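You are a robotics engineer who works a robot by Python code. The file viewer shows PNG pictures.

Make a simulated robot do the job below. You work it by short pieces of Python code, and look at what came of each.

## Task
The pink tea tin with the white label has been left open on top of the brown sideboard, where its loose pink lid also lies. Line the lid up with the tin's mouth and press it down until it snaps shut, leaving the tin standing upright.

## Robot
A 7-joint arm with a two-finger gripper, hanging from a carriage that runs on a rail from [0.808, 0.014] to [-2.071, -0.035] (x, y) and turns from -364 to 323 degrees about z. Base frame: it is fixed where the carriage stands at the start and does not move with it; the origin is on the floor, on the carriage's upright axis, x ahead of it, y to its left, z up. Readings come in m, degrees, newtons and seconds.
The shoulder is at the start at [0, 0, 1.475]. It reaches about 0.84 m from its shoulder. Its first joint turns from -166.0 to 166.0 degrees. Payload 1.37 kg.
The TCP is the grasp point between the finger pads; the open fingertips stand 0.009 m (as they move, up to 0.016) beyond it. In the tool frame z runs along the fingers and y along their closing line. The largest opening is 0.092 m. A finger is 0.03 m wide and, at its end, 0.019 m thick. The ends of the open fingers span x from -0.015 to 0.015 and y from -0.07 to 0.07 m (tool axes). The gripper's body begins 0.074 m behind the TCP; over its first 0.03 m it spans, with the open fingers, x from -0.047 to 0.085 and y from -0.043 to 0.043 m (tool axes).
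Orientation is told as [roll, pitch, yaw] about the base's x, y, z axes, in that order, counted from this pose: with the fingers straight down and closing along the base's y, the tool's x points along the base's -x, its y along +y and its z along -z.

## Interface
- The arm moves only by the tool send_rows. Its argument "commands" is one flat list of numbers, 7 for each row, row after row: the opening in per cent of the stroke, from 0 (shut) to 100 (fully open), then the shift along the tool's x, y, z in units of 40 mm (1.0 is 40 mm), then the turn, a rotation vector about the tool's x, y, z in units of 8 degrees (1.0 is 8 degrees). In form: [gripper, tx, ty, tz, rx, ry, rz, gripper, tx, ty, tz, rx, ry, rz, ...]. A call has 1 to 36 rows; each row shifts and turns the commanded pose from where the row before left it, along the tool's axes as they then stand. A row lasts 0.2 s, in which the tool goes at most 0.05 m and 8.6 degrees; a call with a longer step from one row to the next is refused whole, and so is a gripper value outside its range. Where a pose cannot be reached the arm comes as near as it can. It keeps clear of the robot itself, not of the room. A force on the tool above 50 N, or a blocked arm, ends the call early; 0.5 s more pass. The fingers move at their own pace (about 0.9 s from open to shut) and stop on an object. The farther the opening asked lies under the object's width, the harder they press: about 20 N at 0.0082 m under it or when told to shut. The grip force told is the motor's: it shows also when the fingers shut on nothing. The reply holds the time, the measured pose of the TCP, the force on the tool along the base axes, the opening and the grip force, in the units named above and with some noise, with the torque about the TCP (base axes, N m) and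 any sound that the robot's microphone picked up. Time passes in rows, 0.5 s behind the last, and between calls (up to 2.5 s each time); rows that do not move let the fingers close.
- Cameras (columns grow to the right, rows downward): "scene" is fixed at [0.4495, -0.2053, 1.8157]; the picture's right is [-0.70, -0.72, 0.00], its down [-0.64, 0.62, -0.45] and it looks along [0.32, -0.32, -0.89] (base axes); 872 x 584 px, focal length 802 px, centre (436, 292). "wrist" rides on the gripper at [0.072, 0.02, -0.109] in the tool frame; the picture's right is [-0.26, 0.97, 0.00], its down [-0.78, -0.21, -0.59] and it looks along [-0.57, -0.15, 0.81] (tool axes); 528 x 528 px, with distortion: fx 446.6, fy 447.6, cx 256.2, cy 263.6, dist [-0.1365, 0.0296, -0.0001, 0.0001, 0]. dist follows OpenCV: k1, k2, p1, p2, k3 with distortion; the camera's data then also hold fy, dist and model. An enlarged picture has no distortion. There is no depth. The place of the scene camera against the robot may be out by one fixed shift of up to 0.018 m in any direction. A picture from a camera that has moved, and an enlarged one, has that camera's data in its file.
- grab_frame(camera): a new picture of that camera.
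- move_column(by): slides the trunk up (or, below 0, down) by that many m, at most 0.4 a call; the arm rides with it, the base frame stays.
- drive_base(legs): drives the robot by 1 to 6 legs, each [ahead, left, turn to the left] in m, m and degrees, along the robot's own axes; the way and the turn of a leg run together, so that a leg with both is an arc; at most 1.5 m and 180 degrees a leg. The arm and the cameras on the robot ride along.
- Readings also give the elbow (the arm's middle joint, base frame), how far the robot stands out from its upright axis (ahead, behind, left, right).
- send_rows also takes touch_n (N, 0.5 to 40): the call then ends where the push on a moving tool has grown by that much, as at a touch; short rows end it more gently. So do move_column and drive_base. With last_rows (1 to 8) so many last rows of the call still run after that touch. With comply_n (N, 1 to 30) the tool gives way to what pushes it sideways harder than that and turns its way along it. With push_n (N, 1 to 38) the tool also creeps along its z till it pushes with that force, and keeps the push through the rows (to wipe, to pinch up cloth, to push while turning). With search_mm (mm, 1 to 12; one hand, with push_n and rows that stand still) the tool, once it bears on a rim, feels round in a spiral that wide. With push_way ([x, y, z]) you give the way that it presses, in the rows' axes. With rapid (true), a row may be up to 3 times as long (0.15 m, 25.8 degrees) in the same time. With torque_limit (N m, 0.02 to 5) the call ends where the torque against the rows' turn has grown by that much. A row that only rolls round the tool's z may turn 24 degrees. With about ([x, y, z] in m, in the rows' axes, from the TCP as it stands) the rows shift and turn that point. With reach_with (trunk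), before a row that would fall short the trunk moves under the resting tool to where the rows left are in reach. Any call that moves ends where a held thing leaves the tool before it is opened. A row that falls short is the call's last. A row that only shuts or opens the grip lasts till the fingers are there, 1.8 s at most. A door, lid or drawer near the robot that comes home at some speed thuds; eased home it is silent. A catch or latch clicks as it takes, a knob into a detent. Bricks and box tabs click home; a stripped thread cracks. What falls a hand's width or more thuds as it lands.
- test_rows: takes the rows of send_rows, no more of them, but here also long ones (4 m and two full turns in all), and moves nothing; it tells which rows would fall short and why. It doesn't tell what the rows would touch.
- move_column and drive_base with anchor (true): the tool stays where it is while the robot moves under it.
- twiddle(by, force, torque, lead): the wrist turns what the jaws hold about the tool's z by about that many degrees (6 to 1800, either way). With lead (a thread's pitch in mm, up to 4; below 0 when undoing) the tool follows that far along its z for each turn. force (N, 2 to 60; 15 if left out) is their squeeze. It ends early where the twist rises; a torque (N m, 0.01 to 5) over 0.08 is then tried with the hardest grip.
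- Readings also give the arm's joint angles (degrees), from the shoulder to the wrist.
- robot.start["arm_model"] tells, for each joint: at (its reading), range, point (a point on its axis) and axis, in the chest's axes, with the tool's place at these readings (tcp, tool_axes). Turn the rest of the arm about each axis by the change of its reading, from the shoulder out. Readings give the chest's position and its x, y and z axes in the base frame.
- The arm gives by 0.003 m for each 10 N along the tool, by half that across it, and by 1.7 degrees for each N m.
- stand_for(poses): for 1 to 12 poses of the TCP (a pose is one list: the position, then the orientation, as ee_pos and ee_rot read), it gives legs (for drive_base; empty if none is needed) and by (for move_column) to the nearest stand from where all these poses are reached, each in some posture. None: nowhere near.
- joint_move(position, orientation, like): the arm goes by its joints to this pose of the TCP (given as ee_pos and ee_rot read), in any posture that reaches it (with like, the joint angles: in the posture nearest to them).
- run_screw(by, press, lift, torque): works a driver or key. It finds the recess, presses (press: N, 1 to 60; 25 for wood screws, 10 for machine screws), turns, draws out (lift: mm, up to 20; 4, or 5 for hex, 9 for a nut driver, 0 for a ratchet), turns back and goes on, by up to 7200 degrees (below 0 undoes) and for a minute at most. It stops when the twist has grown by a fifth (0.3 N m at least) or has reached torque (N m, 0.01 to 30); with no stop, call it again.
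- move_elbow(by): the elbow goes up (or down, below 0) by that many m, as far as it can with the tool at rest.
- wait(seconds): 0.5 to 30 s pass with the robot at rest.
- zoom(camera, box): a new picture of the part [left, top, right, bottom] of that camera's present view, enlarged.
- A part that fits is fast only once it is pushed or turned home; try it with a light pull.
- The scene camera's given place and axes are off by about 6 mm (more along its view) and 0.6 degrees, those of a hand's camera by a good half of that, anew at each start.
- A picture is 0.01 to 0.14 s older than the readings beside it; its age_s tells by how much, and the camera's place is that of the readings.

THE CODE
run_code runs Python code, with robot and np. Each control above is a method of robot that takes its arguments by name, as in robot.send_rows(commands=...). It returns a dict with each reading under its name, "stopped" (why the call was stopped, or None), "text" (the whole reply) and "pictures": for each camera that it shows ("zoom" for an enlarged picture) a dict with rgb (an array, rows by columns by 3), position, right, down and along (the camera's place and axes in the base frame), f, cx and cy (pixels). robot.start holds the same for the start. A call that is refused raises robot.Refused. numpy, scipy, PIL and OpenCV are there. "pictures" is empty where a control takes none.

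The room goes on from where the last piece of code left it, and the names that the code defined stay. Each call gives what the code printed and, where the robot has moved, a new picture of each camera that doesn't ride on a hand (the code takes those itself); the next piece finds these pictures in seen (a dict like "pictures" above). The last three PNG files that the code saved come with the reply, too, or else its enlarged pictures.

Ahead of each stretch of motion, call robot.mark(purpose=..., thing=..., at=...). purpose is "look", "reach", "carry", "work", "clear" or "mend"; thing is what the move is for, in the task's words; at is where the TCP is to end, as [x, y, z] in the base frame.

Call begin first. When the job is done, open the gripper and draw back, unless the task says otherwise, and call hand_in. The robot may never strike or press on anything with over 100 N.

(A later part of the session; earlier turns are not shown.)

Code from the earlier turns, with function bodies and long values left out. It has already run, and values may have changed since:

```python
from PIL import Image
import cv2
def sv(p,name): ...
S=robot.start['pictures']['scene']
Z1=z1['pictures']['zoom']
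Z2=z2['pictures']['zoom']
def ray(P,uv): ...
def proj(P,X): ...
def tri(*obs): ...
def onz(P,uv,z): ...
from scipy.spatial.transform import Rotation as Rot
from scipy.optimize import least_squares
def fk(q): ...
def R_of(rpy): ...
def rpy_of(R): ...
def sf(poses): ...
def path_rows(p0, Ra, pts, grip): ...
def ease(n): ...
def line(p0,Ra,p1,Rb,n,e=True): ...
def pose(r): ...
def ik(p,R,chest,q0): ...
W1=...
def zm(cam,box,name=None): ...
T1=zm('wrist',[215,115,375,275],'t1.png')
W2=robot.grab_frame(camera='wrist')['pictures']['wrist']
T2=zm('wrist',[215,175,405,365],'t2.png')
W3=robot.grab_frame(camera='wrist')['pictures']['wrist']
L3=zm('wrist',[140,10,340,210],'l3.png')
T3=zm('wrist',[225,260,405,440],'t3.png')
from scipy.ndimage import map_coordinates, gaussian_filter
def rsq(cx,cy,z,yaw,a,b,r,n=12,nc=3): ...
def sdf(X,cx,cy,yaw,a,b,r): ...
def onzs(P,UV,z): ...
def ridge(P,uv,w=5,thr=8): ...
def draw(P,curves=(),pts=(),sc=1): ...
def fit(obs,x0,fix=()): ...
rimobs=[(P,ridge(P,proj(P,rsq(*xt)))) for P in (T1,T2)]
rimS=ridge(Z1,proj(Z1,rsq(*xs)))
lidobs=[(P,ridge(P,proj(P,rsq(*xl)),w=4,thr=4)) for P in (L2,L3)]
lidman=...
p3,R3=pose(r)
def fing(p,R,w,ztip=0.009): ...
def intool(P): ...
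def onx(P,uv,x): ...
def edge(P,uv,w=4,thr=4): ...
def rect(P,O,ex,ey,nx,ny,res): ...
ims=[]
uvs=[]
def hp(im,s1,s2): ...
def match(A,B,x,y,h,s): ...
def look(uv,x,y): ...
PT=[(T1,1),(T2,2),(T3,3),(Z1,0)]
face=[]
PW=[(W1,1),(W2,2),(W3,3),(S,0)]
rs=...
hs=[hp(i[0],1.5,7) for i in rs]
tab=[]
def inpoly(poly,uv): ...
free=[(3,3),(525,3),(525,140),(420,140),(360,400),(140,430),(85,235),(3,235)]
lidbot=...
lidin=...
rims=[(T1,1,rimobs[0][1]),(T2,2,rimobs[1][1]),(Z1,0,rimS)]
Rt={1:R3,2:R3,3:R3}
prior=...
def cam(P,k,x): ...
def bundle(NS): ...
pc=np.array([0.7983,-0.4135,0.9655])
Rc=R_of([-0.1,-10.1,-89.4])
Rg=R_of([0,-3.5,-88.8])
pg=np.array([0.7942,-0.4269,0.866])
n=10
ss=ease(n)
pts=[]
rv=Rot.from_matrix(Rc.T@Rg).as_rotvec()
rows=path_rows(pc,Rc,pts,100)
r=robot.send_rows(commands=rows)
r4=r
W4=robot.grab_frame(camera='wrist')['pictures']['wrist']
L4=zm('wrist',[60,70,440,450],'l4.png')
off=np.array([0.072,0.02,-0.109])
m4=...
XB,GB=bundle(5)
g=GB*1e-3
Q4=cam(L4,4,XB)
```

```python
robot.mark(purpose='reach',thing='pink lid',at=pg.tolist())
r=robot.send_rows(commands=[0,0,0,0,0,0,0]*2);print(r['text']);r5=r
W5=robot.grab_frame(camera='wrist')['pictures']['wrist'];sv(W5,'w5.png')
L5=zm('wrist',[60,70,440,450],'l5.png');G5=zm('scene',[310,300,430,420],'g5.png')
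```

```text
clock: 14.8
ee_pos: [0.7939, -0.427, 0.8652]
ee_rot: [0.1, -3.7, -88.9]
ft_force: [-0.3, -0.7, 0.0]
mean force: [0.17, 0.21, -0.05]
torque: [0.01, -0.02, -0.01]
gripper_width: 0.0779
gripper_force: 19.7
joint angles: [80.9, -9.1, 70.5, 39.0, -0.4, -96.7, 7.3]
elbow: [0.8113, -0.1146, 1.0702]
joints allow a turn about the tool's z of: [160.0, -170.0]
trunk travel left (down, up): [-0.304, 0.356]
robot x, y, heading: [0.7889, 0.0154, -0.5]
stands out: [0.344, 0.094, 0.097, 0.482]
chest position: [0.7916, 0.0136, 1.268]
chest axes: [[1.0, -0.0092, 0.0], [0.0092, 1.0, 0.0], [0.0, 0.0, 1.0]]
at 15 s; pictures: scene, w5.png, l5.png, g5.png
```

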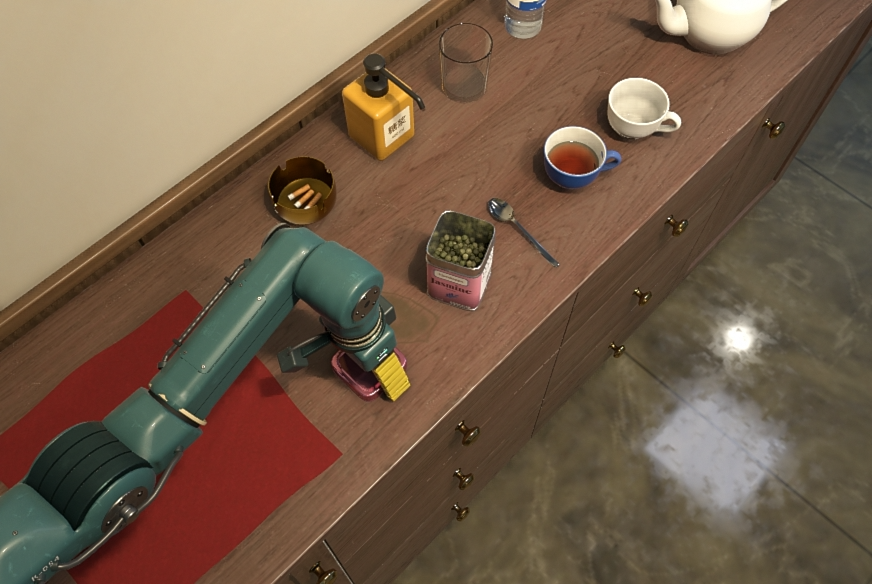

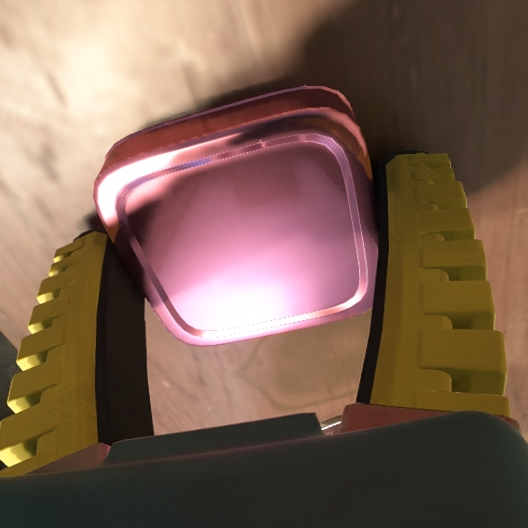

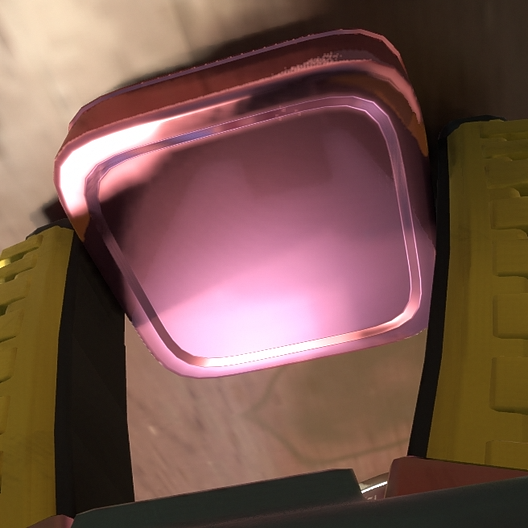

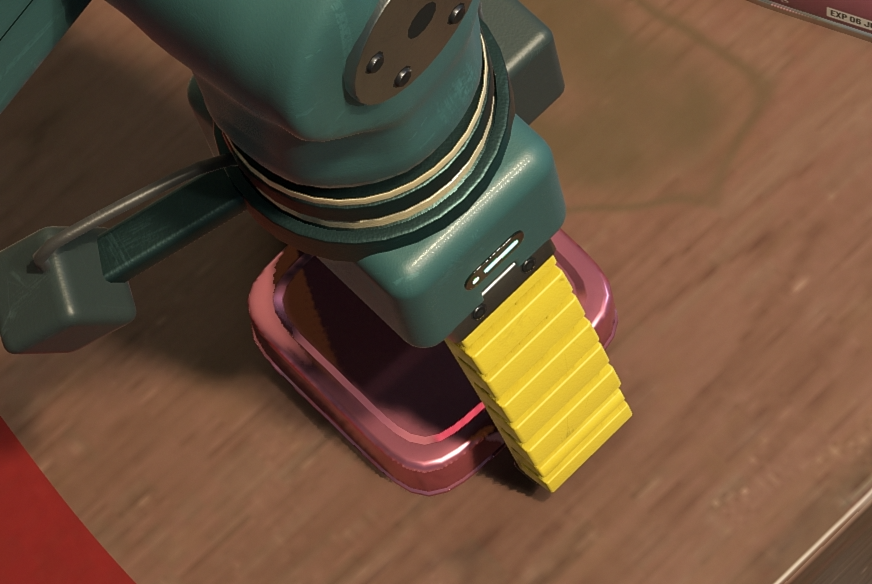

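```python
pc=pg.copy();Rc=Rg
ph=np.array([0.7985,-0.597,1.008]);Rh=R_of([0,-3.5,-64.3])
B=[pc,np.array([0.7942,-0.427,1.0]),np.array([0.796,-0.48,1.03]),ph]
rv=Rot.from_matrix(Rc.T@Rh).as_rotvec();pts=[]
for s in ease(16):
    p=(1-s)**3*B[0]+3*s*(1-s)**2*B[1]+3*s*s*(1-s)*B[2]+s**3*B[3]
    u=np.clip((s-.1)/.9,0,1);pts.append((p,Rc@Rot.from_rotvec(rv*u).as_matrix()))
print(np.array([p for p,_ in pts]))
rows=path_rows(pc,Rc,pts,0)
t=robot.test_rows(commands=rows)['text'];print(t)
if t.startswith('every'):
    robot.mark(purpose='carry',thing='pink lid',at=ph.tolist())
    r=robot.send_rows(commands=rows);print(r['text']);r6=r;pc=ph.copy();Rc=Rh
    W6=robot.grab_frame(camera='wrist')['pictures']['wrist'];sv(W6,'w6.png')
    L6=zm('wrist',[60,70,440,450]);T6=zm('wrist',[70,0,400,330],'t6.png');G6=zm('scene',[390,170,540,320],'g6.png')
```

```text
[[ 0.7942 -0.4271  0.8804]
 [ 0.7942 -0.4281  0.8976]
 [ 0.7943 -0.4301  0.9163]
 [ 0.7944 -0.4336  0.9352]
 [ 0.7946 -0.439   0.9534]
 [ 0.7948 -0.4464  0.9698]
 [ 0.7951 -0.4561  0.984 ]
 [ 0.7954 -0.4681  0.9955]
 [ 0.7958 -0.4822  1.0042]
 [ 0.7962 -0.4981  1.01  ]
 [ 0.7966 -0.5155  1.0134]
 [ 0.7971 -0.5335  1.0145]
 [ 0.7975 -0.5516  1.014 ]
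 [ 0.7979 -0.5689  1.0124]
 [ 0.7982 -0.5843  1.0102]
 [ 0.7985 -0.597   1.008 ]]
every row is in reach
clock: 18.7
ee_pos: [0.7963, -0.5994, 1.0064]
ee_rot: [-0.1, -3.4, -64.2]
ft_force: [0.3, 0.9, 0.3]
torque: [0.03, 0.01, -0.03]
gripper_width: 0.0779
gripper_force: 20.0
joint angles: [83.6, 69.2, 16.0, 12.1, 1.1, -94.0, -19.8]
elbow: [0.8216, -0.2908, 1.2284]
joints allow a turn about the tool's z of: [190.0, -150.0]
trunk travel left (down, up): [-0.304, 0.356]
robot x, y, heading: [0.7889, 0.0154, -0.5]
stands out: [0.344, 0.094, 0.094, 0.657]
chest position: [0.79, 0.0128, 1.2629]
chest axes: [[1.0, -0.0092, 0.0], [0.0092, 1.0, 0.0], [0.0, 0.0, 1.0]]
at 19 s; pictures: scene, w6.png, t6.png, g6.png
```

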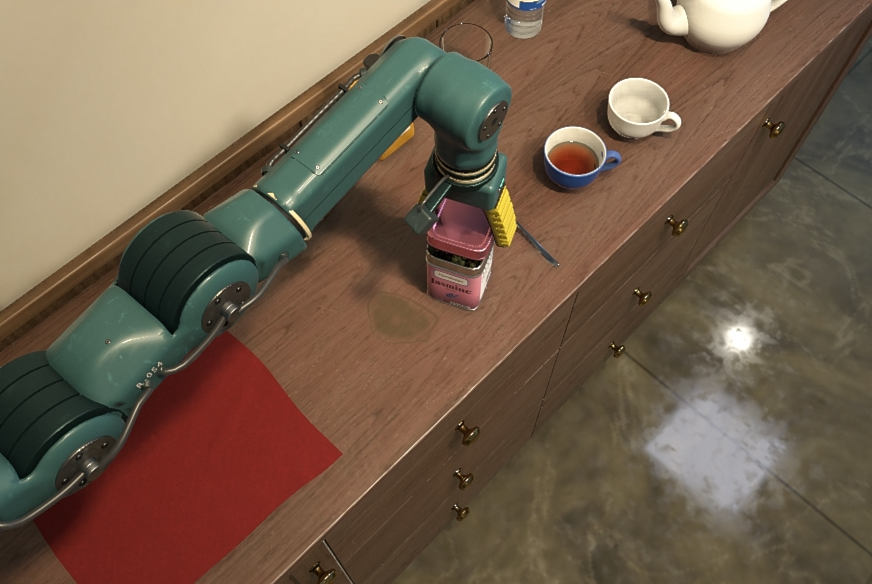

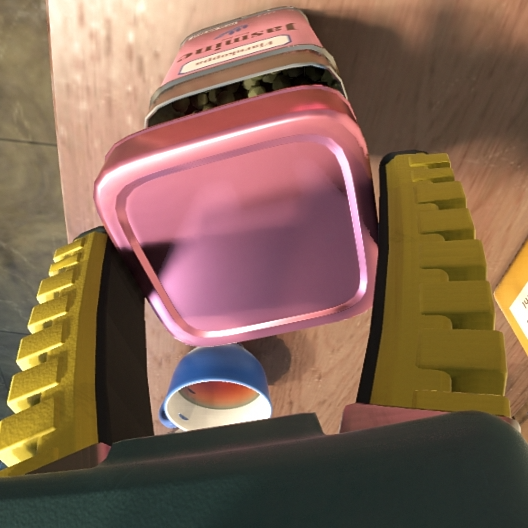

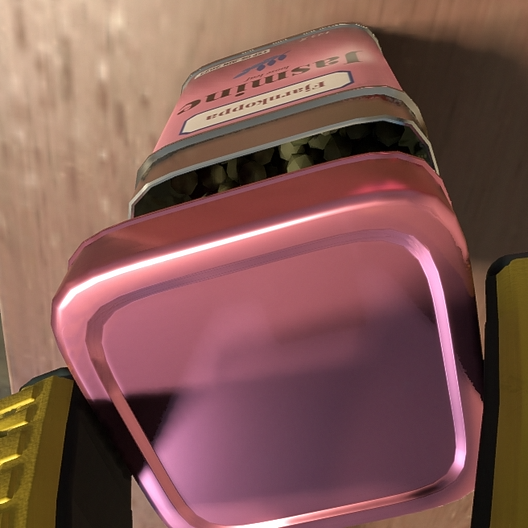

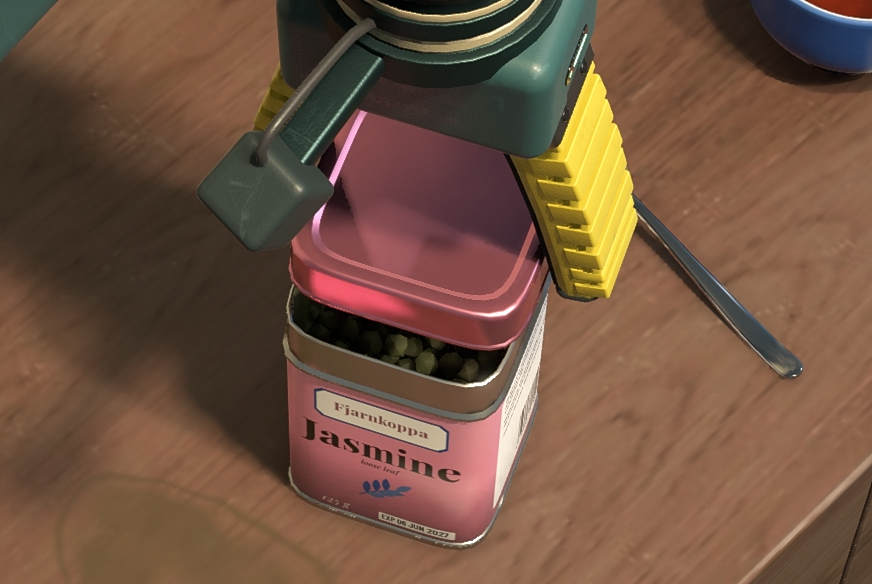

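```python
T6b=zm('wrist',[120,0,360,240]);G6b=zm('scene',[390,195,536,292])
Rt[6]=Rh
def wcam(P,R):
    Q=dict(P);M=Rot.from_rotvec(R@np.radians(XB[3:6])).as_matrix();Q['position']=P['position']+R@XB[:3]*1e-3
    for n in ('right','down','along'): Q[n]=M@P[n]
    Q['cx']=P['cx']-.5;Q['cy']=P['cy']-.5;return Q
g=GB*1e-3;HL=g[9]-g[15]
Q5=wcam(L5,Rg);Q6=wcam(L6,Rh);Q6b=wcam(T6b,Rh);QG=cam(G6b,0,XB)
m5=[(98,197),(104,176),(123,161),(225,133),(328,105),(356,104),(378,117),(391,143),(402,218),(412,292),(405,313),(388,325),(300,344),(226,359),(199,359),(178,346),(136,270)]
x5,e=fit([(Q5,m5)],[.793,-.426,.865,1,g[11],g[11],g[12]],fix=[4,5,6]);print(x5,e)
e5=ridge(L5,proj(Q5,rsq(*x5,nc=4)),w=2.5,thr=4);x5,e=fit([(Q5,np.vstack([e5,m5]))],x5,fix=[4,5,6]);print(x5,e,len(e5))
x6,e=fit([(Q6,np.vstack([e5,m5]))],[.797,-.599,1.007,26,g[11],g[11],g[12]],fix=[4,5,6]);print('lid now',x6,e)
def lidcurves(x): return [rsq(*x,nc=4),rsq(x[0],x[1],x[2]-HL+.0005,x[3],g[13],g[13],g[14],nc=4)]
xT=np.array([g[0],g[1],g[2],GB[3],g[4],g[4],g[5]])
Image.fromarray(np.hstack([draw(Q5,lidcurves(x5),e5),draw(Q6,lidcurves(x6),e5)])).save('a.png')
Image.fromarray(draw(Q6b,lidcurves(x6)+[rsq(*xT)],sc=2)[:700]).save('b.png')
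Image.fromarray(draw(QG,lidcurves(x6)+[rsq(*xT)],sc=1.5)).save('c.png')
print(W6['position']-Rh@off)
```

```text
[ 0.7941 -0.4251  0.8659  1.3182  0.0304  0.0304  0.0112] 0.24867710403530824
[ 0.7939 -0.4254  0.8655  1.3776  0.0304  0.0304  0.0112] 0.24831263192185118 34
lid now [ 0.7944 -0.5993  1.007  25.9578  0.0304  0.0304  0.0112] 0.24079171445768668
[ 0.7955 -0.5994  1.0063]
at 19 s; pictures: a.png, b.png, c.png
```

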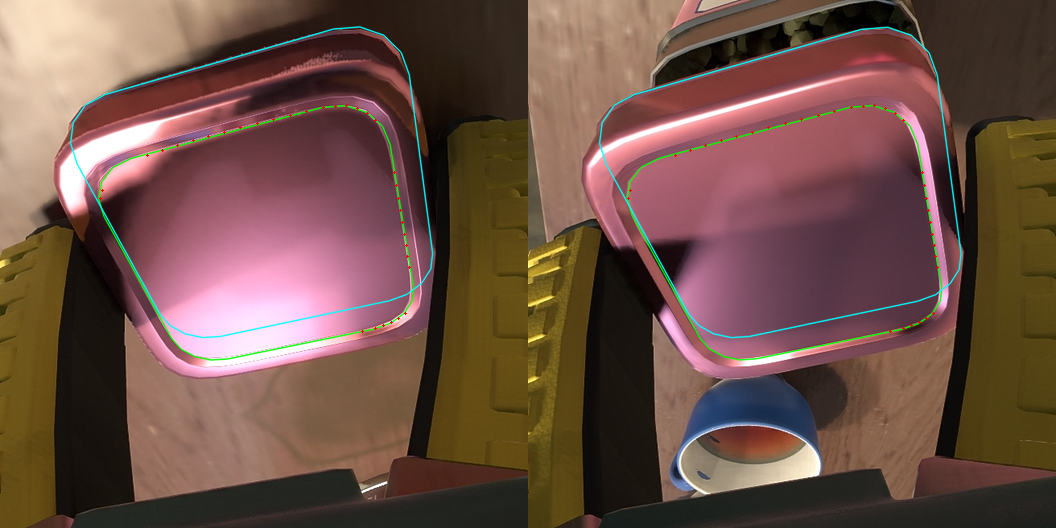

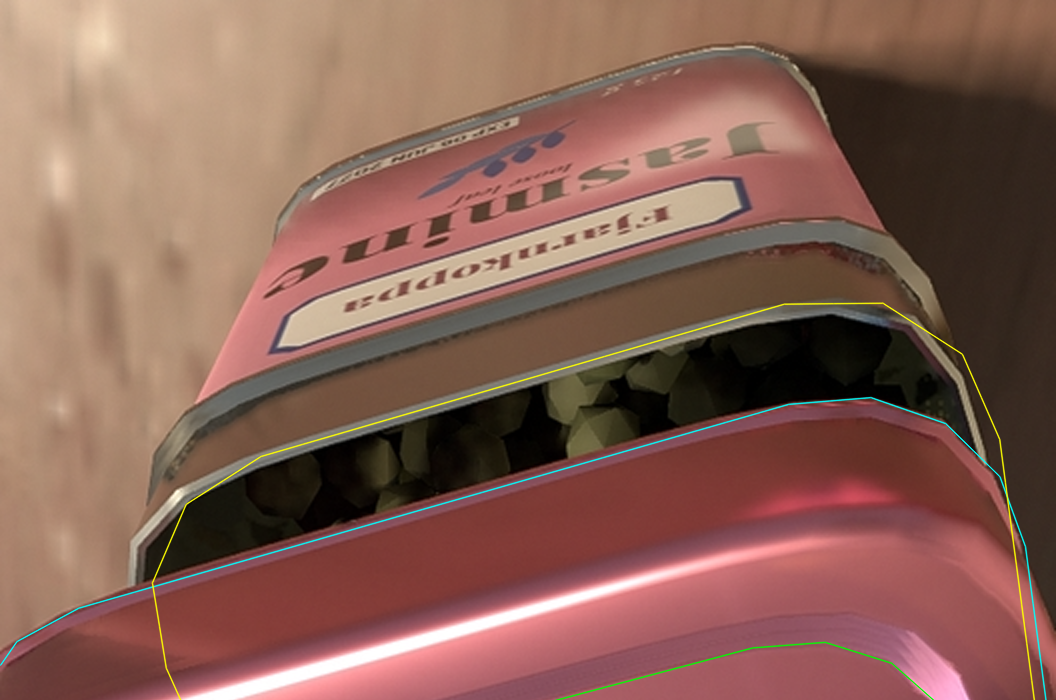

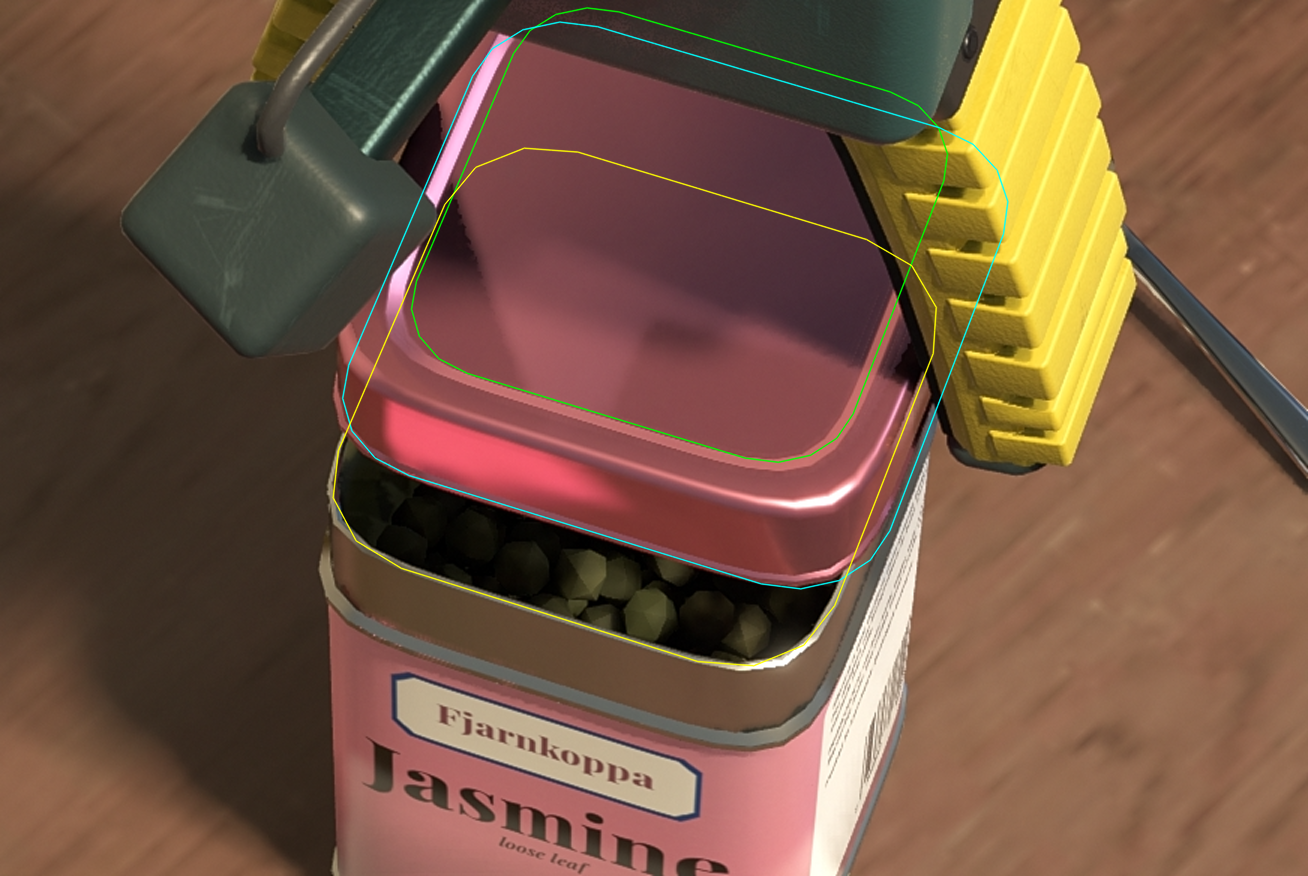

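```python
rw=np.array([(137,580),(137,545),(182,496),(255,459),(400,417),(550,373),(690,331),(748,314),(835,309),(912,330),(957,378),(978,450)])/2-.25
a=np.radians(25.7);ex=np.array([np.cos(a),np.sin(a),0]);ey=np.array([-np.sin(a),np.cos(a),0])
for fx in ([2,4,5,6],[4,5,6]):
    x0=xT.copy();x0[6]=0.0135
    xw,e=fit([(Q6b,rw)],x0,fix=fx);d=xw[:3]-x6[:3];print('wrist',xw,e,'tin-lid',d,d@ex,d@ey,xw[3]-x6[3])
sp=(np.array([(512,40),(447,196),(415,272),(401,310),(412,343),(445,367),(600,413),(750,457),(795,459),(830,440),(850,412),(892,292)])+.5)/1.5-.5
xg,e=fit([(QG,sp)],x6,fix=[2,4,5,6])
xz,e2=fit([(cam(Z1,0,XB),rimS)],xT,fix=[2,4,5,6]);d=xz[:3]-xg[:3];print('scene',xg,e,xz,'tin-lid',d,d@ex,d@ey,xz[3]-xg[3])
xw,e=fit([(Q6b,rw)],x0,fix=[2,4,5,6])
Image.fromarray(draw(Q6b,lidcurves(x6)+[rsq(*xw,nc=4)],sc=2)[:700]).save('b.png')
Image.fromarray(draw(QG,lidcurves(xg)+[rsq(*xz,nc=4)],sc=1.5)).save('c.png')
```

```text
wrist [ 0.7976 -0.5979  0.9609 25.8392  0.0362  0.0362  0.0135] 0.23237099453981533 tin-lid [ 0.0031  0.0014 -0.0461] 0.003435236903494862 -0.00010178608146797621 -0.1185848978593711
wrist [ 0.7977 -0.5982  0.9594 25.663   0.0362  0.0362  0.0135] 0.21200837444718112 tin-lid [ 0.0033  0.0011 -0.0475] 0.003451415838987864 -0.0004538980296698605 -0.29482222107508704
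scene [ 0.7951 -0.5986  1.007  26.9118  0.0304  0.0304  0.0112] 0.2484287229675183 [ 0.799  -0.5969  0.9609 25.695   0.0362  0.0362  0.0147] tin-lid [ 0.0039  0.0017 -0.0461] 0.004216063993082258 -0.00016238468796121386 -1.216725193994371
at 19 s; pictures: b.png, c.png
```

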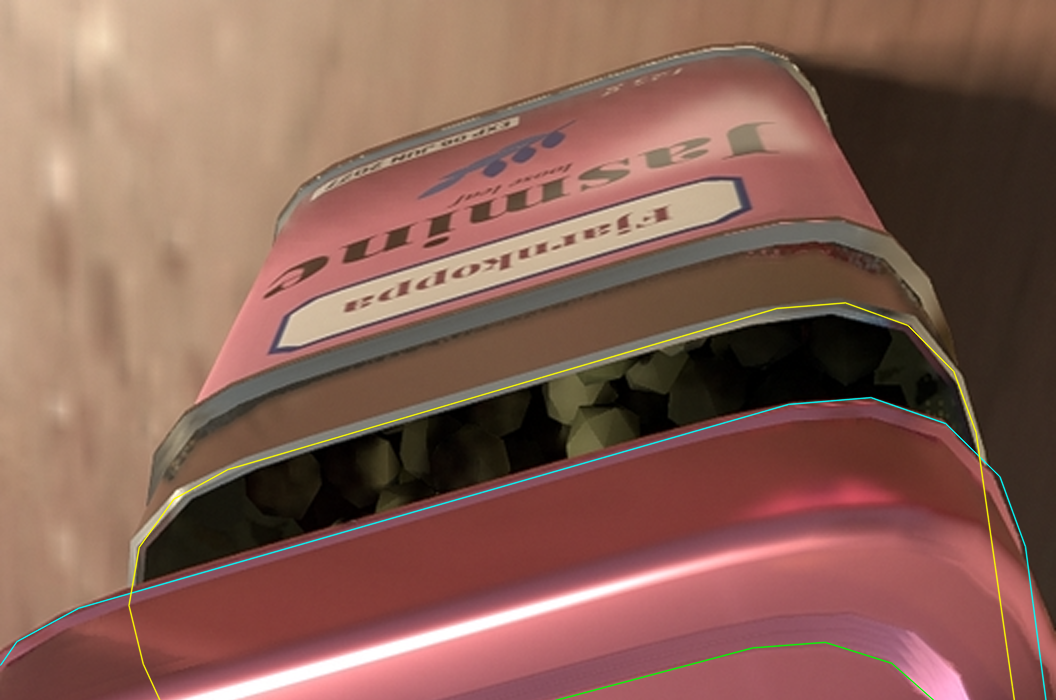

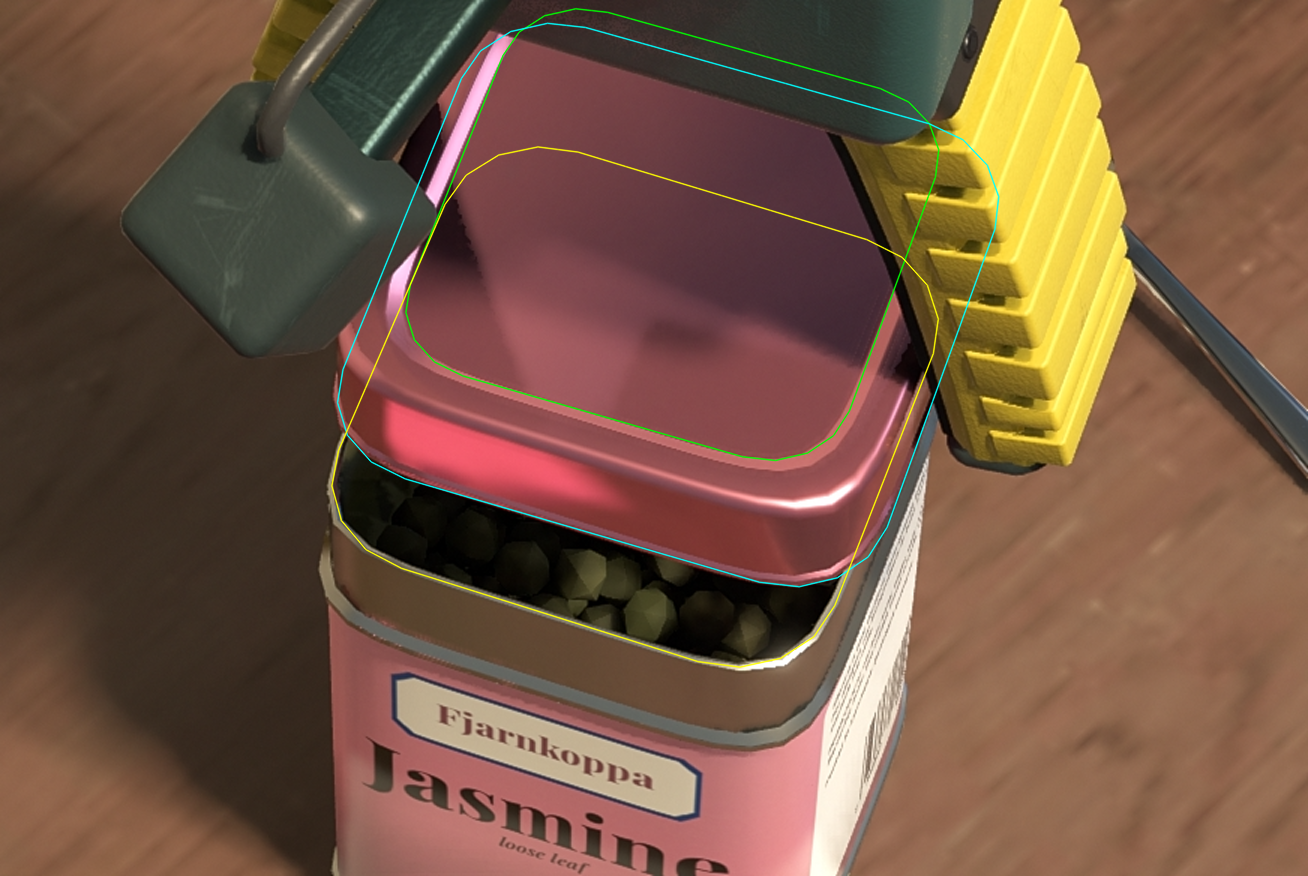

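```python
def go(dp,Rn=None,n=5,grip=0,**kw):
    global pc,Rc
    Rn=Rc if Rn is None else Rn
    rows=path_rows(pc,Rc,line(pc,Rc,pc+dp,Rn,n),grip)
    r=robot.send_rows(commands=rows,**kw);pc=pc+dp;Rc=Rn;print(r['text']);return r
dp=ex*0.0037-ey*0.0002+np.array([0,0,-0.022])
robot.mark(purpose='carry',thing='pink lid',at=(np.array(r6['ee_pos'])+dp).tolist())
r7=go(dp,R_of([0,-3.6,-64.6]),n=4)
W7=robot.grab_frame(camera='wrist')['pictures']['wrist']
L7=zm('wrist',[60,70,440,450]);T7b=zm('wrist',[90,0,380,290]);G7b=zm('scene',[390,205,536,302],'c.png')
Image.fromarray(draw(T7b,sc=2)[:760]).save('b.png')
```

```text
clock: 19.8
ee_pos: [0.8009, -0.5973, 0.9847]
ee_rot: [-0.1, -3.4, -64.2]
ft_force: [0.0, -0.1, 0.4]
torque: [-0.01, 0.01, 0.01]
gripper_width: 0.0779
gripper_force: 19.6
joint angles: [83.2, 65.6, 17.4, 12.8, 1.0, -92.5, -19.3]
elbow: [0.8246, -0.285, 1.2163]
joints allow a turn about the tool's z of: [190.0, -150.0]
trunk travel left (down, up): [-0.304, 0.356]
robot x, y, heading: [0.7889, 0.0154, -0.5]
stands out: [0.344, 0.094, 0.094, 0.654]
chest position: [0.79, 0.0128, 1.2629]
chest axes: [[1.0, -0.0092, 0.0], [0.0092, 1.0, 0.0], [0.0, 0.0, 1.0]]
at 20 s; pictures: scene, c.png, b.png
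```

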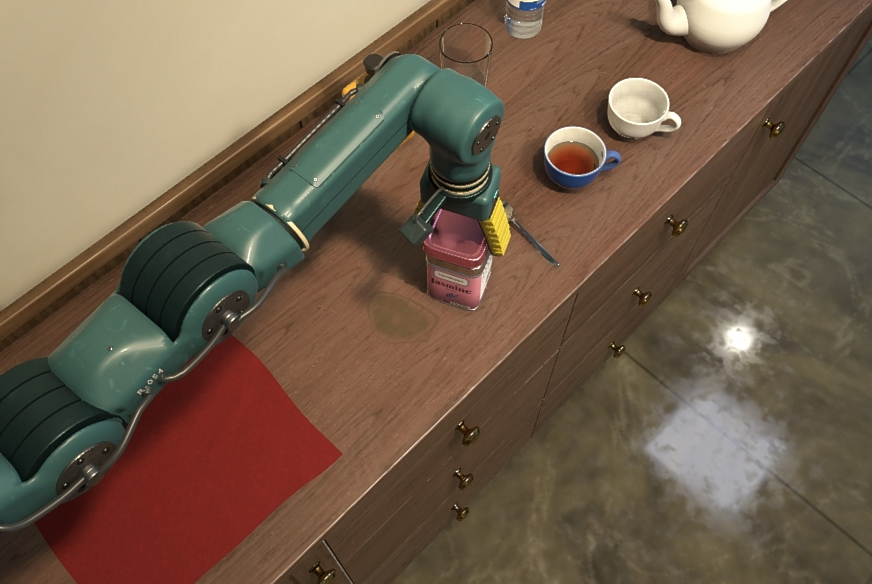

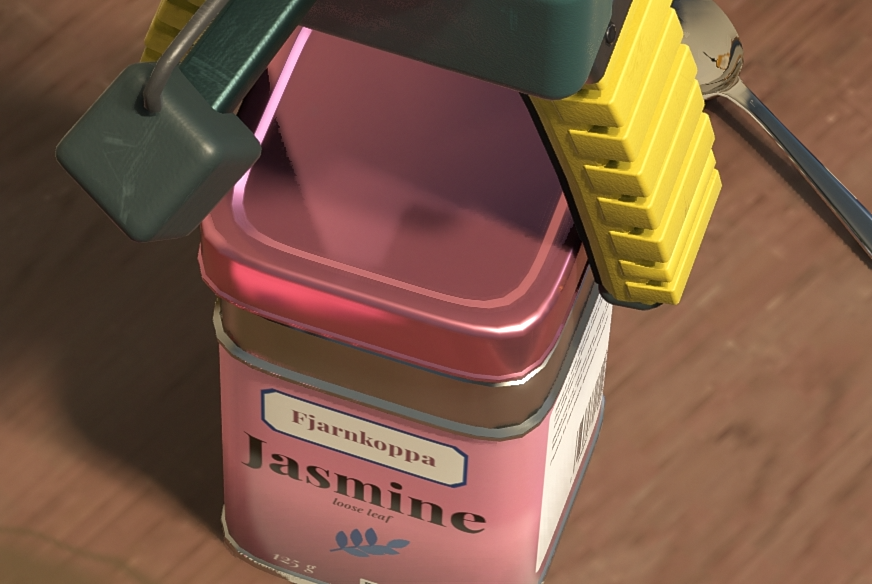

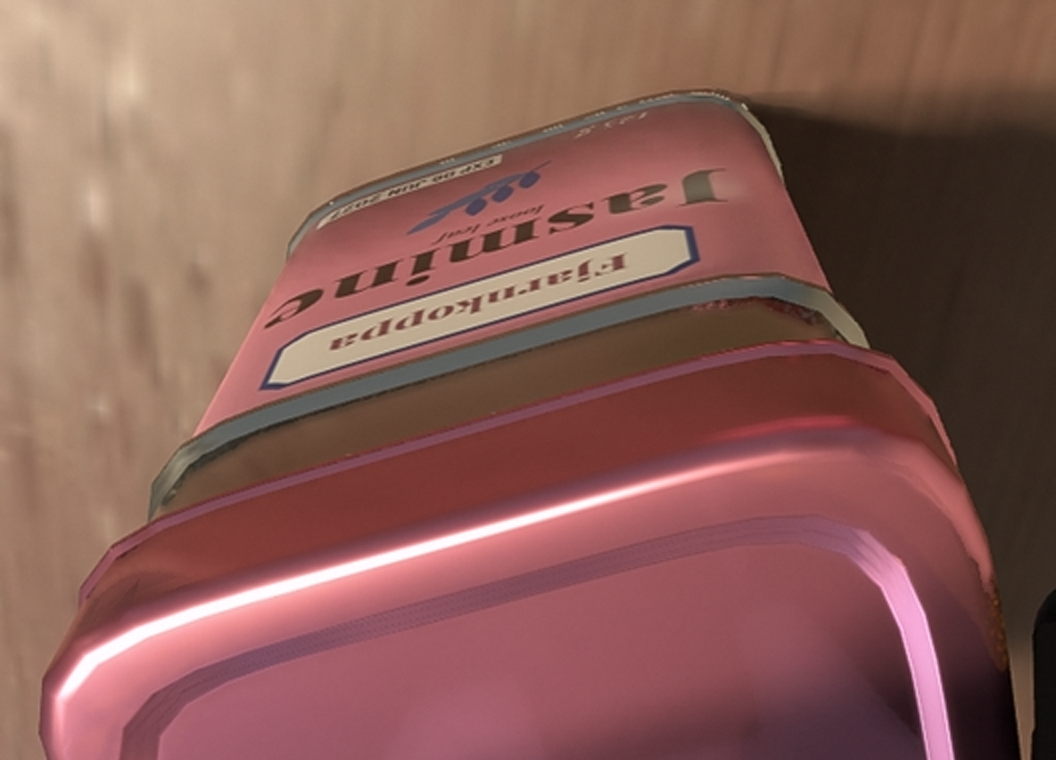

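```python
Q7b=wcam(T7b,Rc);Q7=wcam(L7,Rc);QG7=cam(G7b,0,XB)
x7,e=fit([(Q7,np.vstack([e5,m5]))],[.799,-.597,.985,26,g[11],g[11],g[12]],fix=[4,5,6]);print('lid',x7,e)
b6=np.array([(149,490),(154,452),(190,406),(250,375),(450,313),(650,255),(752,226),(826,217),(891,234),(930,279),(945,330)])/2-.25
b7=np.array([(149,515),(152,485),(190,439),(250,408),(450,348),(600,305),(690,280),(765,271),(828,289),(862,330)])/2-.25
xb6,e=fit([(Q6b,b6)],[xw[0],xw[1],0.941,25.8,.038,.038,.015],fix=[0,1]) 
def fitb(Q,b,x0,free):
    x0=np.array(x0,float)
    def mk(v):
        x=x0.copy();x[free]=v;x[5]=x[4];return x
    def f(v):
        x=mk(v);return sdf(onzs(Q,b,x[2]),x[0],x[1],*x[3:])*1e3
    s=least_squares(f,x0[free],x_scale=np.array([.001,.001,.001,1,.001,.001,.001])[free]);return mk(s.x),np.sqrt(np.mean(s.fun**2))
xb6,e=fitb(Q6b,b6,[xw[0],xw[1],0.941,25.8,.038,.038,.015],[2,3,4,6]);print('bead6',xb6,e)
xb6b,e=fitb(Q6b,b6,xb6,[0,1,3]);print(xb6b,e)
for fr in ([0,1,3],[0,1,2,3]):
    xb7,e=fitb(Q7b,b7,xb6,fr);d=xb7[:3]-x7[:3];print('bead7',xb7,e,d,d@ex,d@ey,xb7[3]-x7[3])
A=hp(G6b['rgb'],1,8);Bm=hp(G7b['rgb'],1,8)
for (x,y) in [(545,330),(275,230)]:
    m=match(A,Bm,x,y,28,60);print(m)
    X0=onzs(QG,[(x,y)],xg[2])[0];X1=onzs(QG7,[m[:2]],xg[2]-.0218)[0];d=xz[:3]-xg[:3]-(X1-X0);print('scene remaining',d@ex,d@ey,d[2])
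print(W7['position']-Rc@off)
```

```text
lid [ 0.7987 -0.5968  0.985  25.8464  0.0304  0.0304  0.0112] 0.23531555548241495
bead6 [ 0.7976 -0.5979  0.9399 25.6493  0.0375  0.0375  0.0127] 0.14819028827354858
[ 0.7975 -0.5979  0.9399 25.5912  0.0375  0.0375  0.0127] 0.14354420894822362
bead7 [ 0.7973 -0.5985  0.9399 25.7538  0.0375  0.0375  0.0127] 0.19932765996385104 [-0.0014 -0.0018 -0.0452] -0.002002526483098839 -0.0009906484162089748 -0.09264811792886363
bead7 [ 0.7973 -0.5985  0.94   25.7598  0.0375  0.0375  0.0127] 0.1990229456377241 [-0.0014 -0.0017 -0.045 ] -0.0019866917639955305 -0.0009684379232346084 -0.08657208062411215
(np.float64(512.9760144036263), np.float64(323.97766598314047), np.float32(0.99595547))
scene remaining -0.0010506190648839901 -0.0015469442356457125 -0.024292253171678713
(np.float64(249.75393518805504), np.float64(225.8566698729992), np.float32(0.9891998))
scene remaining -0.0008317080970691348 -0.001585979305065114 -0.024292253171678713
[ 0.7995 -0.5973  0.9846]
at 20 s; pictures: none, as the robot has not moved
```

```python
cor=-ex*0.0013-ey*0.0010
pts=[(pc+cor*u+np.array([0,0,-z]),Rc) for u,z in [(.6,.0015),(1,.003)]+[(1,z) for z in np.arange(.005,.0271,.002)]]
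rows=path_rows(pc,Rc,pts,0)
robot.mark(purpose='carry',thing='pink lid',at=[0.7995,-0.5988,0.961])
r8=robot.send_rows(commands=rows,touch_n=4);print(r8['text'])
W8=robot.grab_frame(camera='wrist')['pictures']['wrist']
L8=zm('wrist',[60,70,440,450]);T8b=zm('wrist',[90,0,380,290]);G8b=zm('scene',[390,205,536,302],'c.png')
Image.fromarray(draw(T8b,sc=2)[:760]).save('b.png');print(W8['position']-Rc@off)
```

```text
clock: 21.9
ee_pos: [0.8015, -0.5985, 0.9772]
ee_rot: [-0.1, -3.5, -64.3]
ft_force: [0.0, 0.0, 0.0]
torque: [0.02, 0.01, -0.02]
gripper_width: 0.0783
gripper_force: 19.6
joint angles: [83.1, 67.0, 14.8, 12.6, 1.0, -91.1, -19.3]
elbow: [0.8255, -0.2877, 1.2121]
joints allow a turn about the tool's z of: [190.0, -150.0]
trunk travel left (down, up): [-0.301, 0.359]
robot x, y, heading: [0.7889, 0.0154, -0.5]
stands out: [0.344, 0.094, 0.094, 0.656]
chest position: [0.79, 0.0127, 1.2629]
chest axes: [[1.0, -0.0092, 0.0], [0.0092, 1.0, -0.0001], [0.0, 0.0001, 1.0]]
stopped in row 8: the force on the tool changed by as much as was asked; the commanded pose now lies on the row's line, as far along as the tool got
[ 0.801  -0.5986  0.9761]
at 22 s; pictures: scene, c.png, b.png
```

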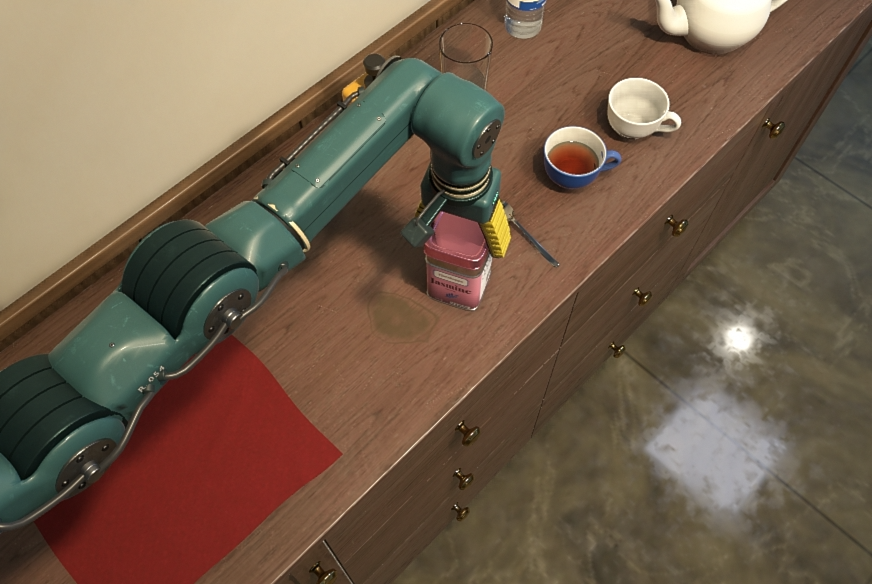

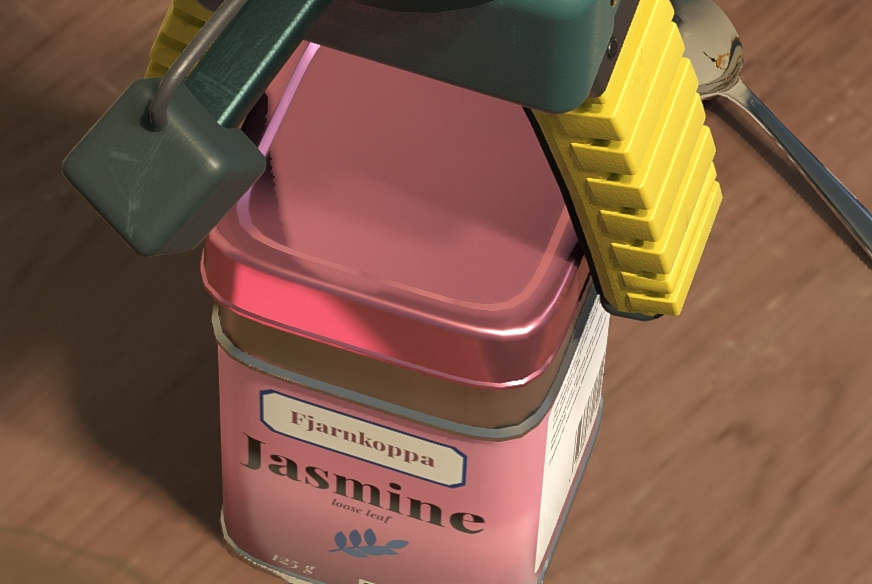

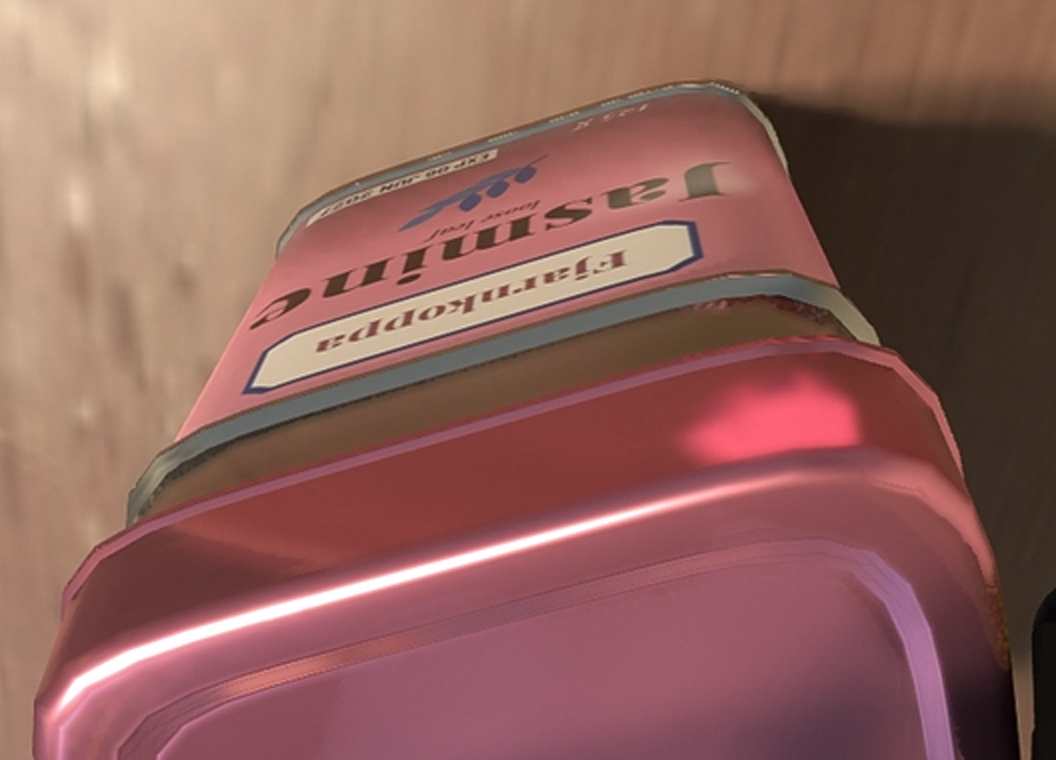

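```python
Image.fromarray(draw(L8,sc=2)[:860]).save('a.png');Image.fromarray(draw(L7,sc=2)[:860]).save('b.png')
A=hp(G7b['rgb'],1,8);Bm=hp(G8b['rgb'],1,8)
for (x,y) in [(365,440),(370,540),(300,460),(650,240),(150,110),(700,60)]: print((x,y),match(A,Bm,x,y,18,20))
```

```text
(365, 440) (np.float64(364.04966931045055), np.float64(440.6632322072983), np.float32(0.9877764))
(370, 540) (np.float64(368.9967381658498), np.float64(540.6328191161156), np.float32(0.9928159))
(300, 460) (np.float64(298.9962636837736), np.float64(460.838367164135), np.float32(0.9967949))
(650, 240) (np.float64(651.2719551622868), np.float64(251.92947947978973), np.float32(0.99331975))
(150, 110) (np.float64(155.875773742795), np.float64(125.2497225701809), np.float32(0.9921798))
(700, 60) (np.float64(693.8829969987273), np.float64(55.20759856700897), np.float32(0.55946136))
at 22 s; pictures: a.png, b.png
```

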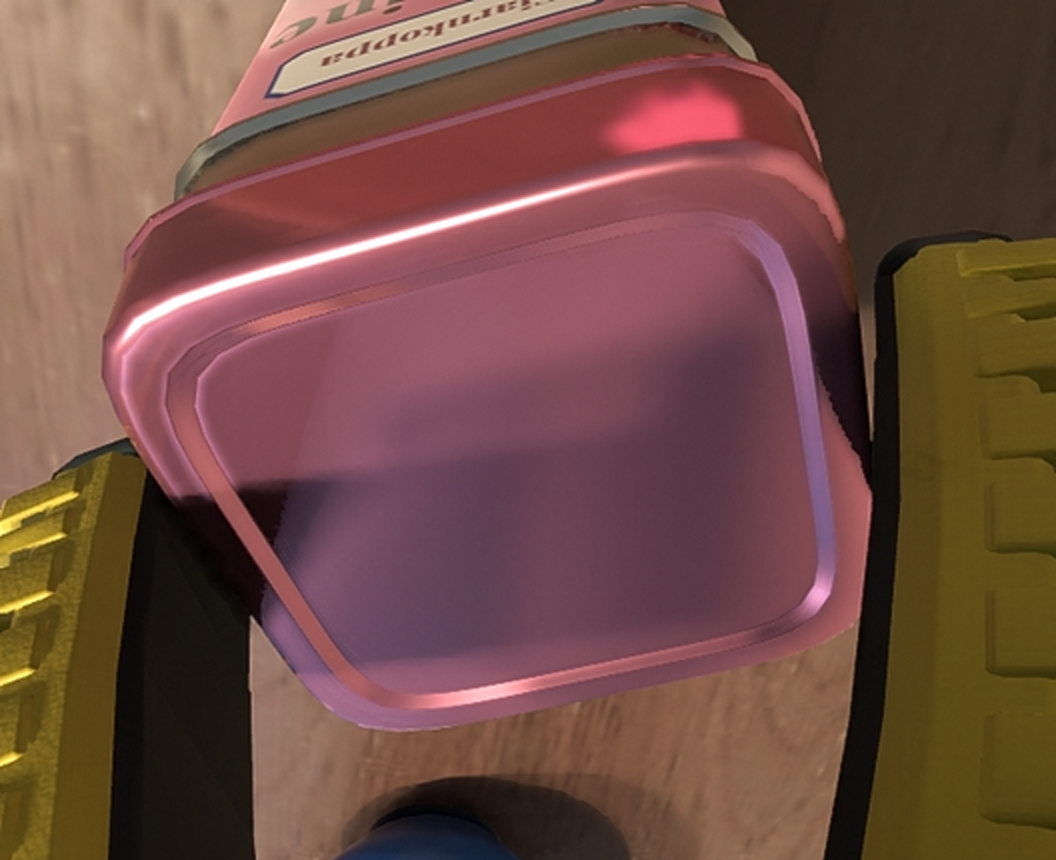

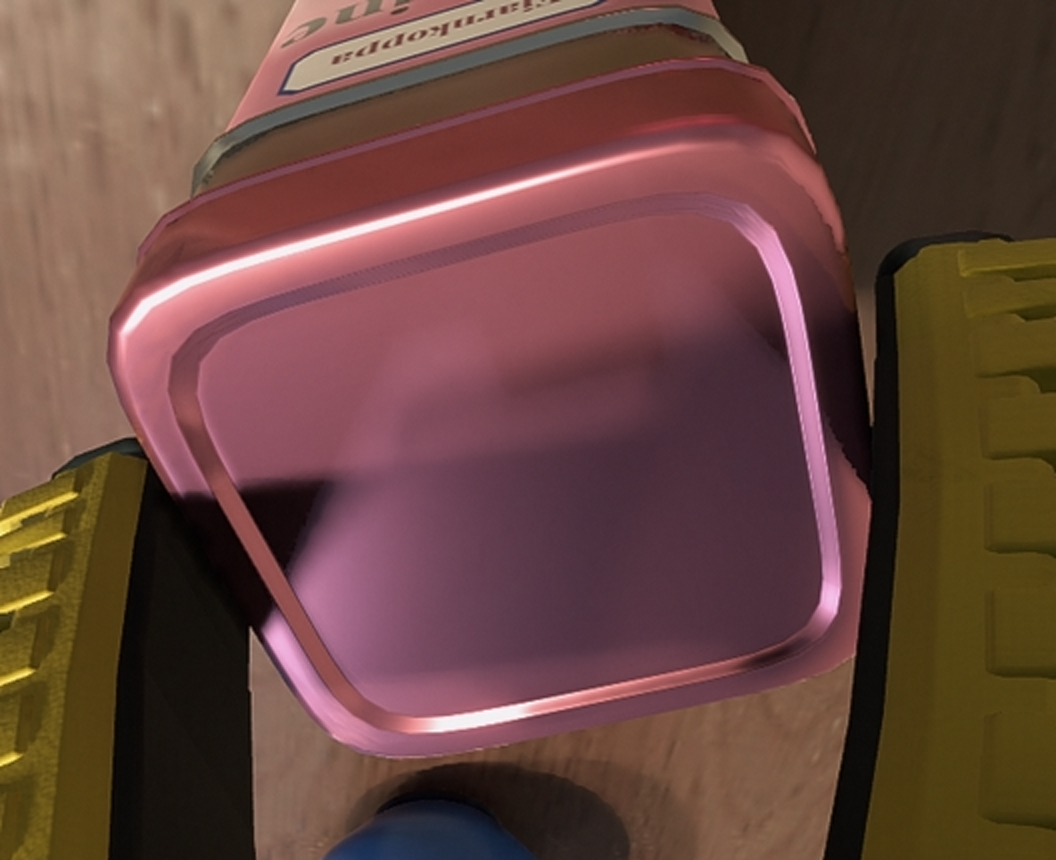

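```python
def onplane(P,UV,O,M,h):
    UV=np.array(UV,float);d=np.outer((UV[:,0]-P['cx'])/P['f'],P['right'])+np.outer((UV[:,1]-P['cy'])/P['f'],P['down'])+P['along']
    o=M.T@(P['position']-O);d=d@M
    return o+d*((h-o[2])/d[:,2])[:,None]
def lidM(v): return Rot.from_euler('xyz',v[3:6],degrees=True).as_matrix()
LS=[g[11],g[12],g[13],g[14],HL]
def fit6(obs,v0,shape=False):
    # origin: centre of the lid's lower edge
    def f(v):
        s=v[6:]*1e-3 if shape else LS;O=v[:3]*1e-3;M=lidM(v);out=[]
        for Q,top,bot in obs:
            out.append(sdf(onplane(Q,top,O,M,s[4]),0,0,0,s[0],s[0],s[1]));out.append(sdf(onplane(Q,bot,O,M,.0005),0,0,0,s[2],s[2],s[3]))
        return np.concatenate(out)*1e3
    s=least_squares(f,v0);return s.x,np.sqrt(np.mean(s.fun**2))
h=lambda p:np.array(p)/2-.25
top7=h([(197,395),(205,355),(245,323),(450,262),(655,210),(712,209),(756,235),(781,286),(802,436),(823,584),(812,624),(777,650),(600,686),(452,717),(400,718),(356,692),(326,650),(262,527)])
bot7=h([(136,254),(162,215),(215,187),(400,132),(600,78),(672,59),(724,57),(768,69),(798,104)])
top8=h([(195,412),(201,375),(245,343),(450,282),(650,230),(708,227),(752,250),(776,295),(796,430),(815,562),(804,600),(768,625),(600,659),(450,692),(400,694),(356,670),(326,630),(262,528)])
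bot8=h([(122,258),(149,218),(203,189),(400,131),(600,77),(672,56),(724,53),(772,67),(803,104)])
Q8=wcam(L8,Rc);Q8b=wcam(T8b,Rc)
v7,e=fit6([(Q7,top7,bot7)],np.array([799,-597,967,0,0,25.8]));print(v7,e)
v8,e=fit6([(Q8,top8,bot8)],np.array([799,-597,960,0,0,25.8]));print(v8,e)
b8=h([(126,522),(128,494),(166,446),(230,413),(450,346),(600,302),(690,276),(770,268),(837,286),(874,328)])
for fr in ([0,1,3],[0,1,2,3]):
    xb8,e=fitb(Q8b,b8,xb6,fr);d=xb8[:3]-v8[:3]*1e-3;print('bead8',xb8,e,d,d@ex,d@ey,xb8[3]-v8[5])
d=xb7[:3]-v7[:3]*1e-3;print('before',d@ex,d@ey,d[2])
def lid6(v):
    M=lidM(v);O=v[:3]*1e-3
    return [rsq(0,0,LS[4],0,LS[0],LS[0],LS[1],nc=4)@M.T+O,rsq(0,0,.0005,0,LS[2],LS[2],LS[3],nc=4)@M.T+O]
Image.fromarray(draw(Q8,lid6(v8)+[rsq(*xb8,nc=4),rsq(xb8[0],xb8[1],xb8[2]+.021,xb8[3],.0362,.0362,.0135,nc=4)],np.vstack([top8,bot8]),sc=2)[:860]).save('a.png')
for v,W in ((v7,W7),(v8,W8)): print('lid in tool',Rc.T@(v[:3]*1e-3-(W['position']-Rc@off)))
```

```text
[ 798.4835 -596.6356  967.7597   -0.1022    0.5246   25.3174] 0.2684704350265812
[ 799.0059 -596.7258  958.2023    6.9409    0.3546   25.7181] 0.2682344539187922
bead8 [ 0.7982 -0.5975  0.9399 25.9894  0.0375  0.0375  0.0127] 0.23727178236116606 [-0.0008 -0.0008 -0.0183] -0.001043609099684803 -0.00037572410356699794 0.2713539593762597
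bead8 [ 0.7982 -0.5977  0.9389 25.9246  0.0375  0.0375  0.0127] 0.2165117667517114 [-0.0008 -0.001  -0.0193] -0.0011842470111606159 -0.0005609152973911894 0.20650624590981081
before -0.0018434853574373804 -0.0011698793501655716 -0.0277868803754574
lid in tool [ 0.0021 -0.0006  0.0168]
lid in tool [ 0.0036 -0.001   0.0177]
at 22 s; pictures: a.png
```

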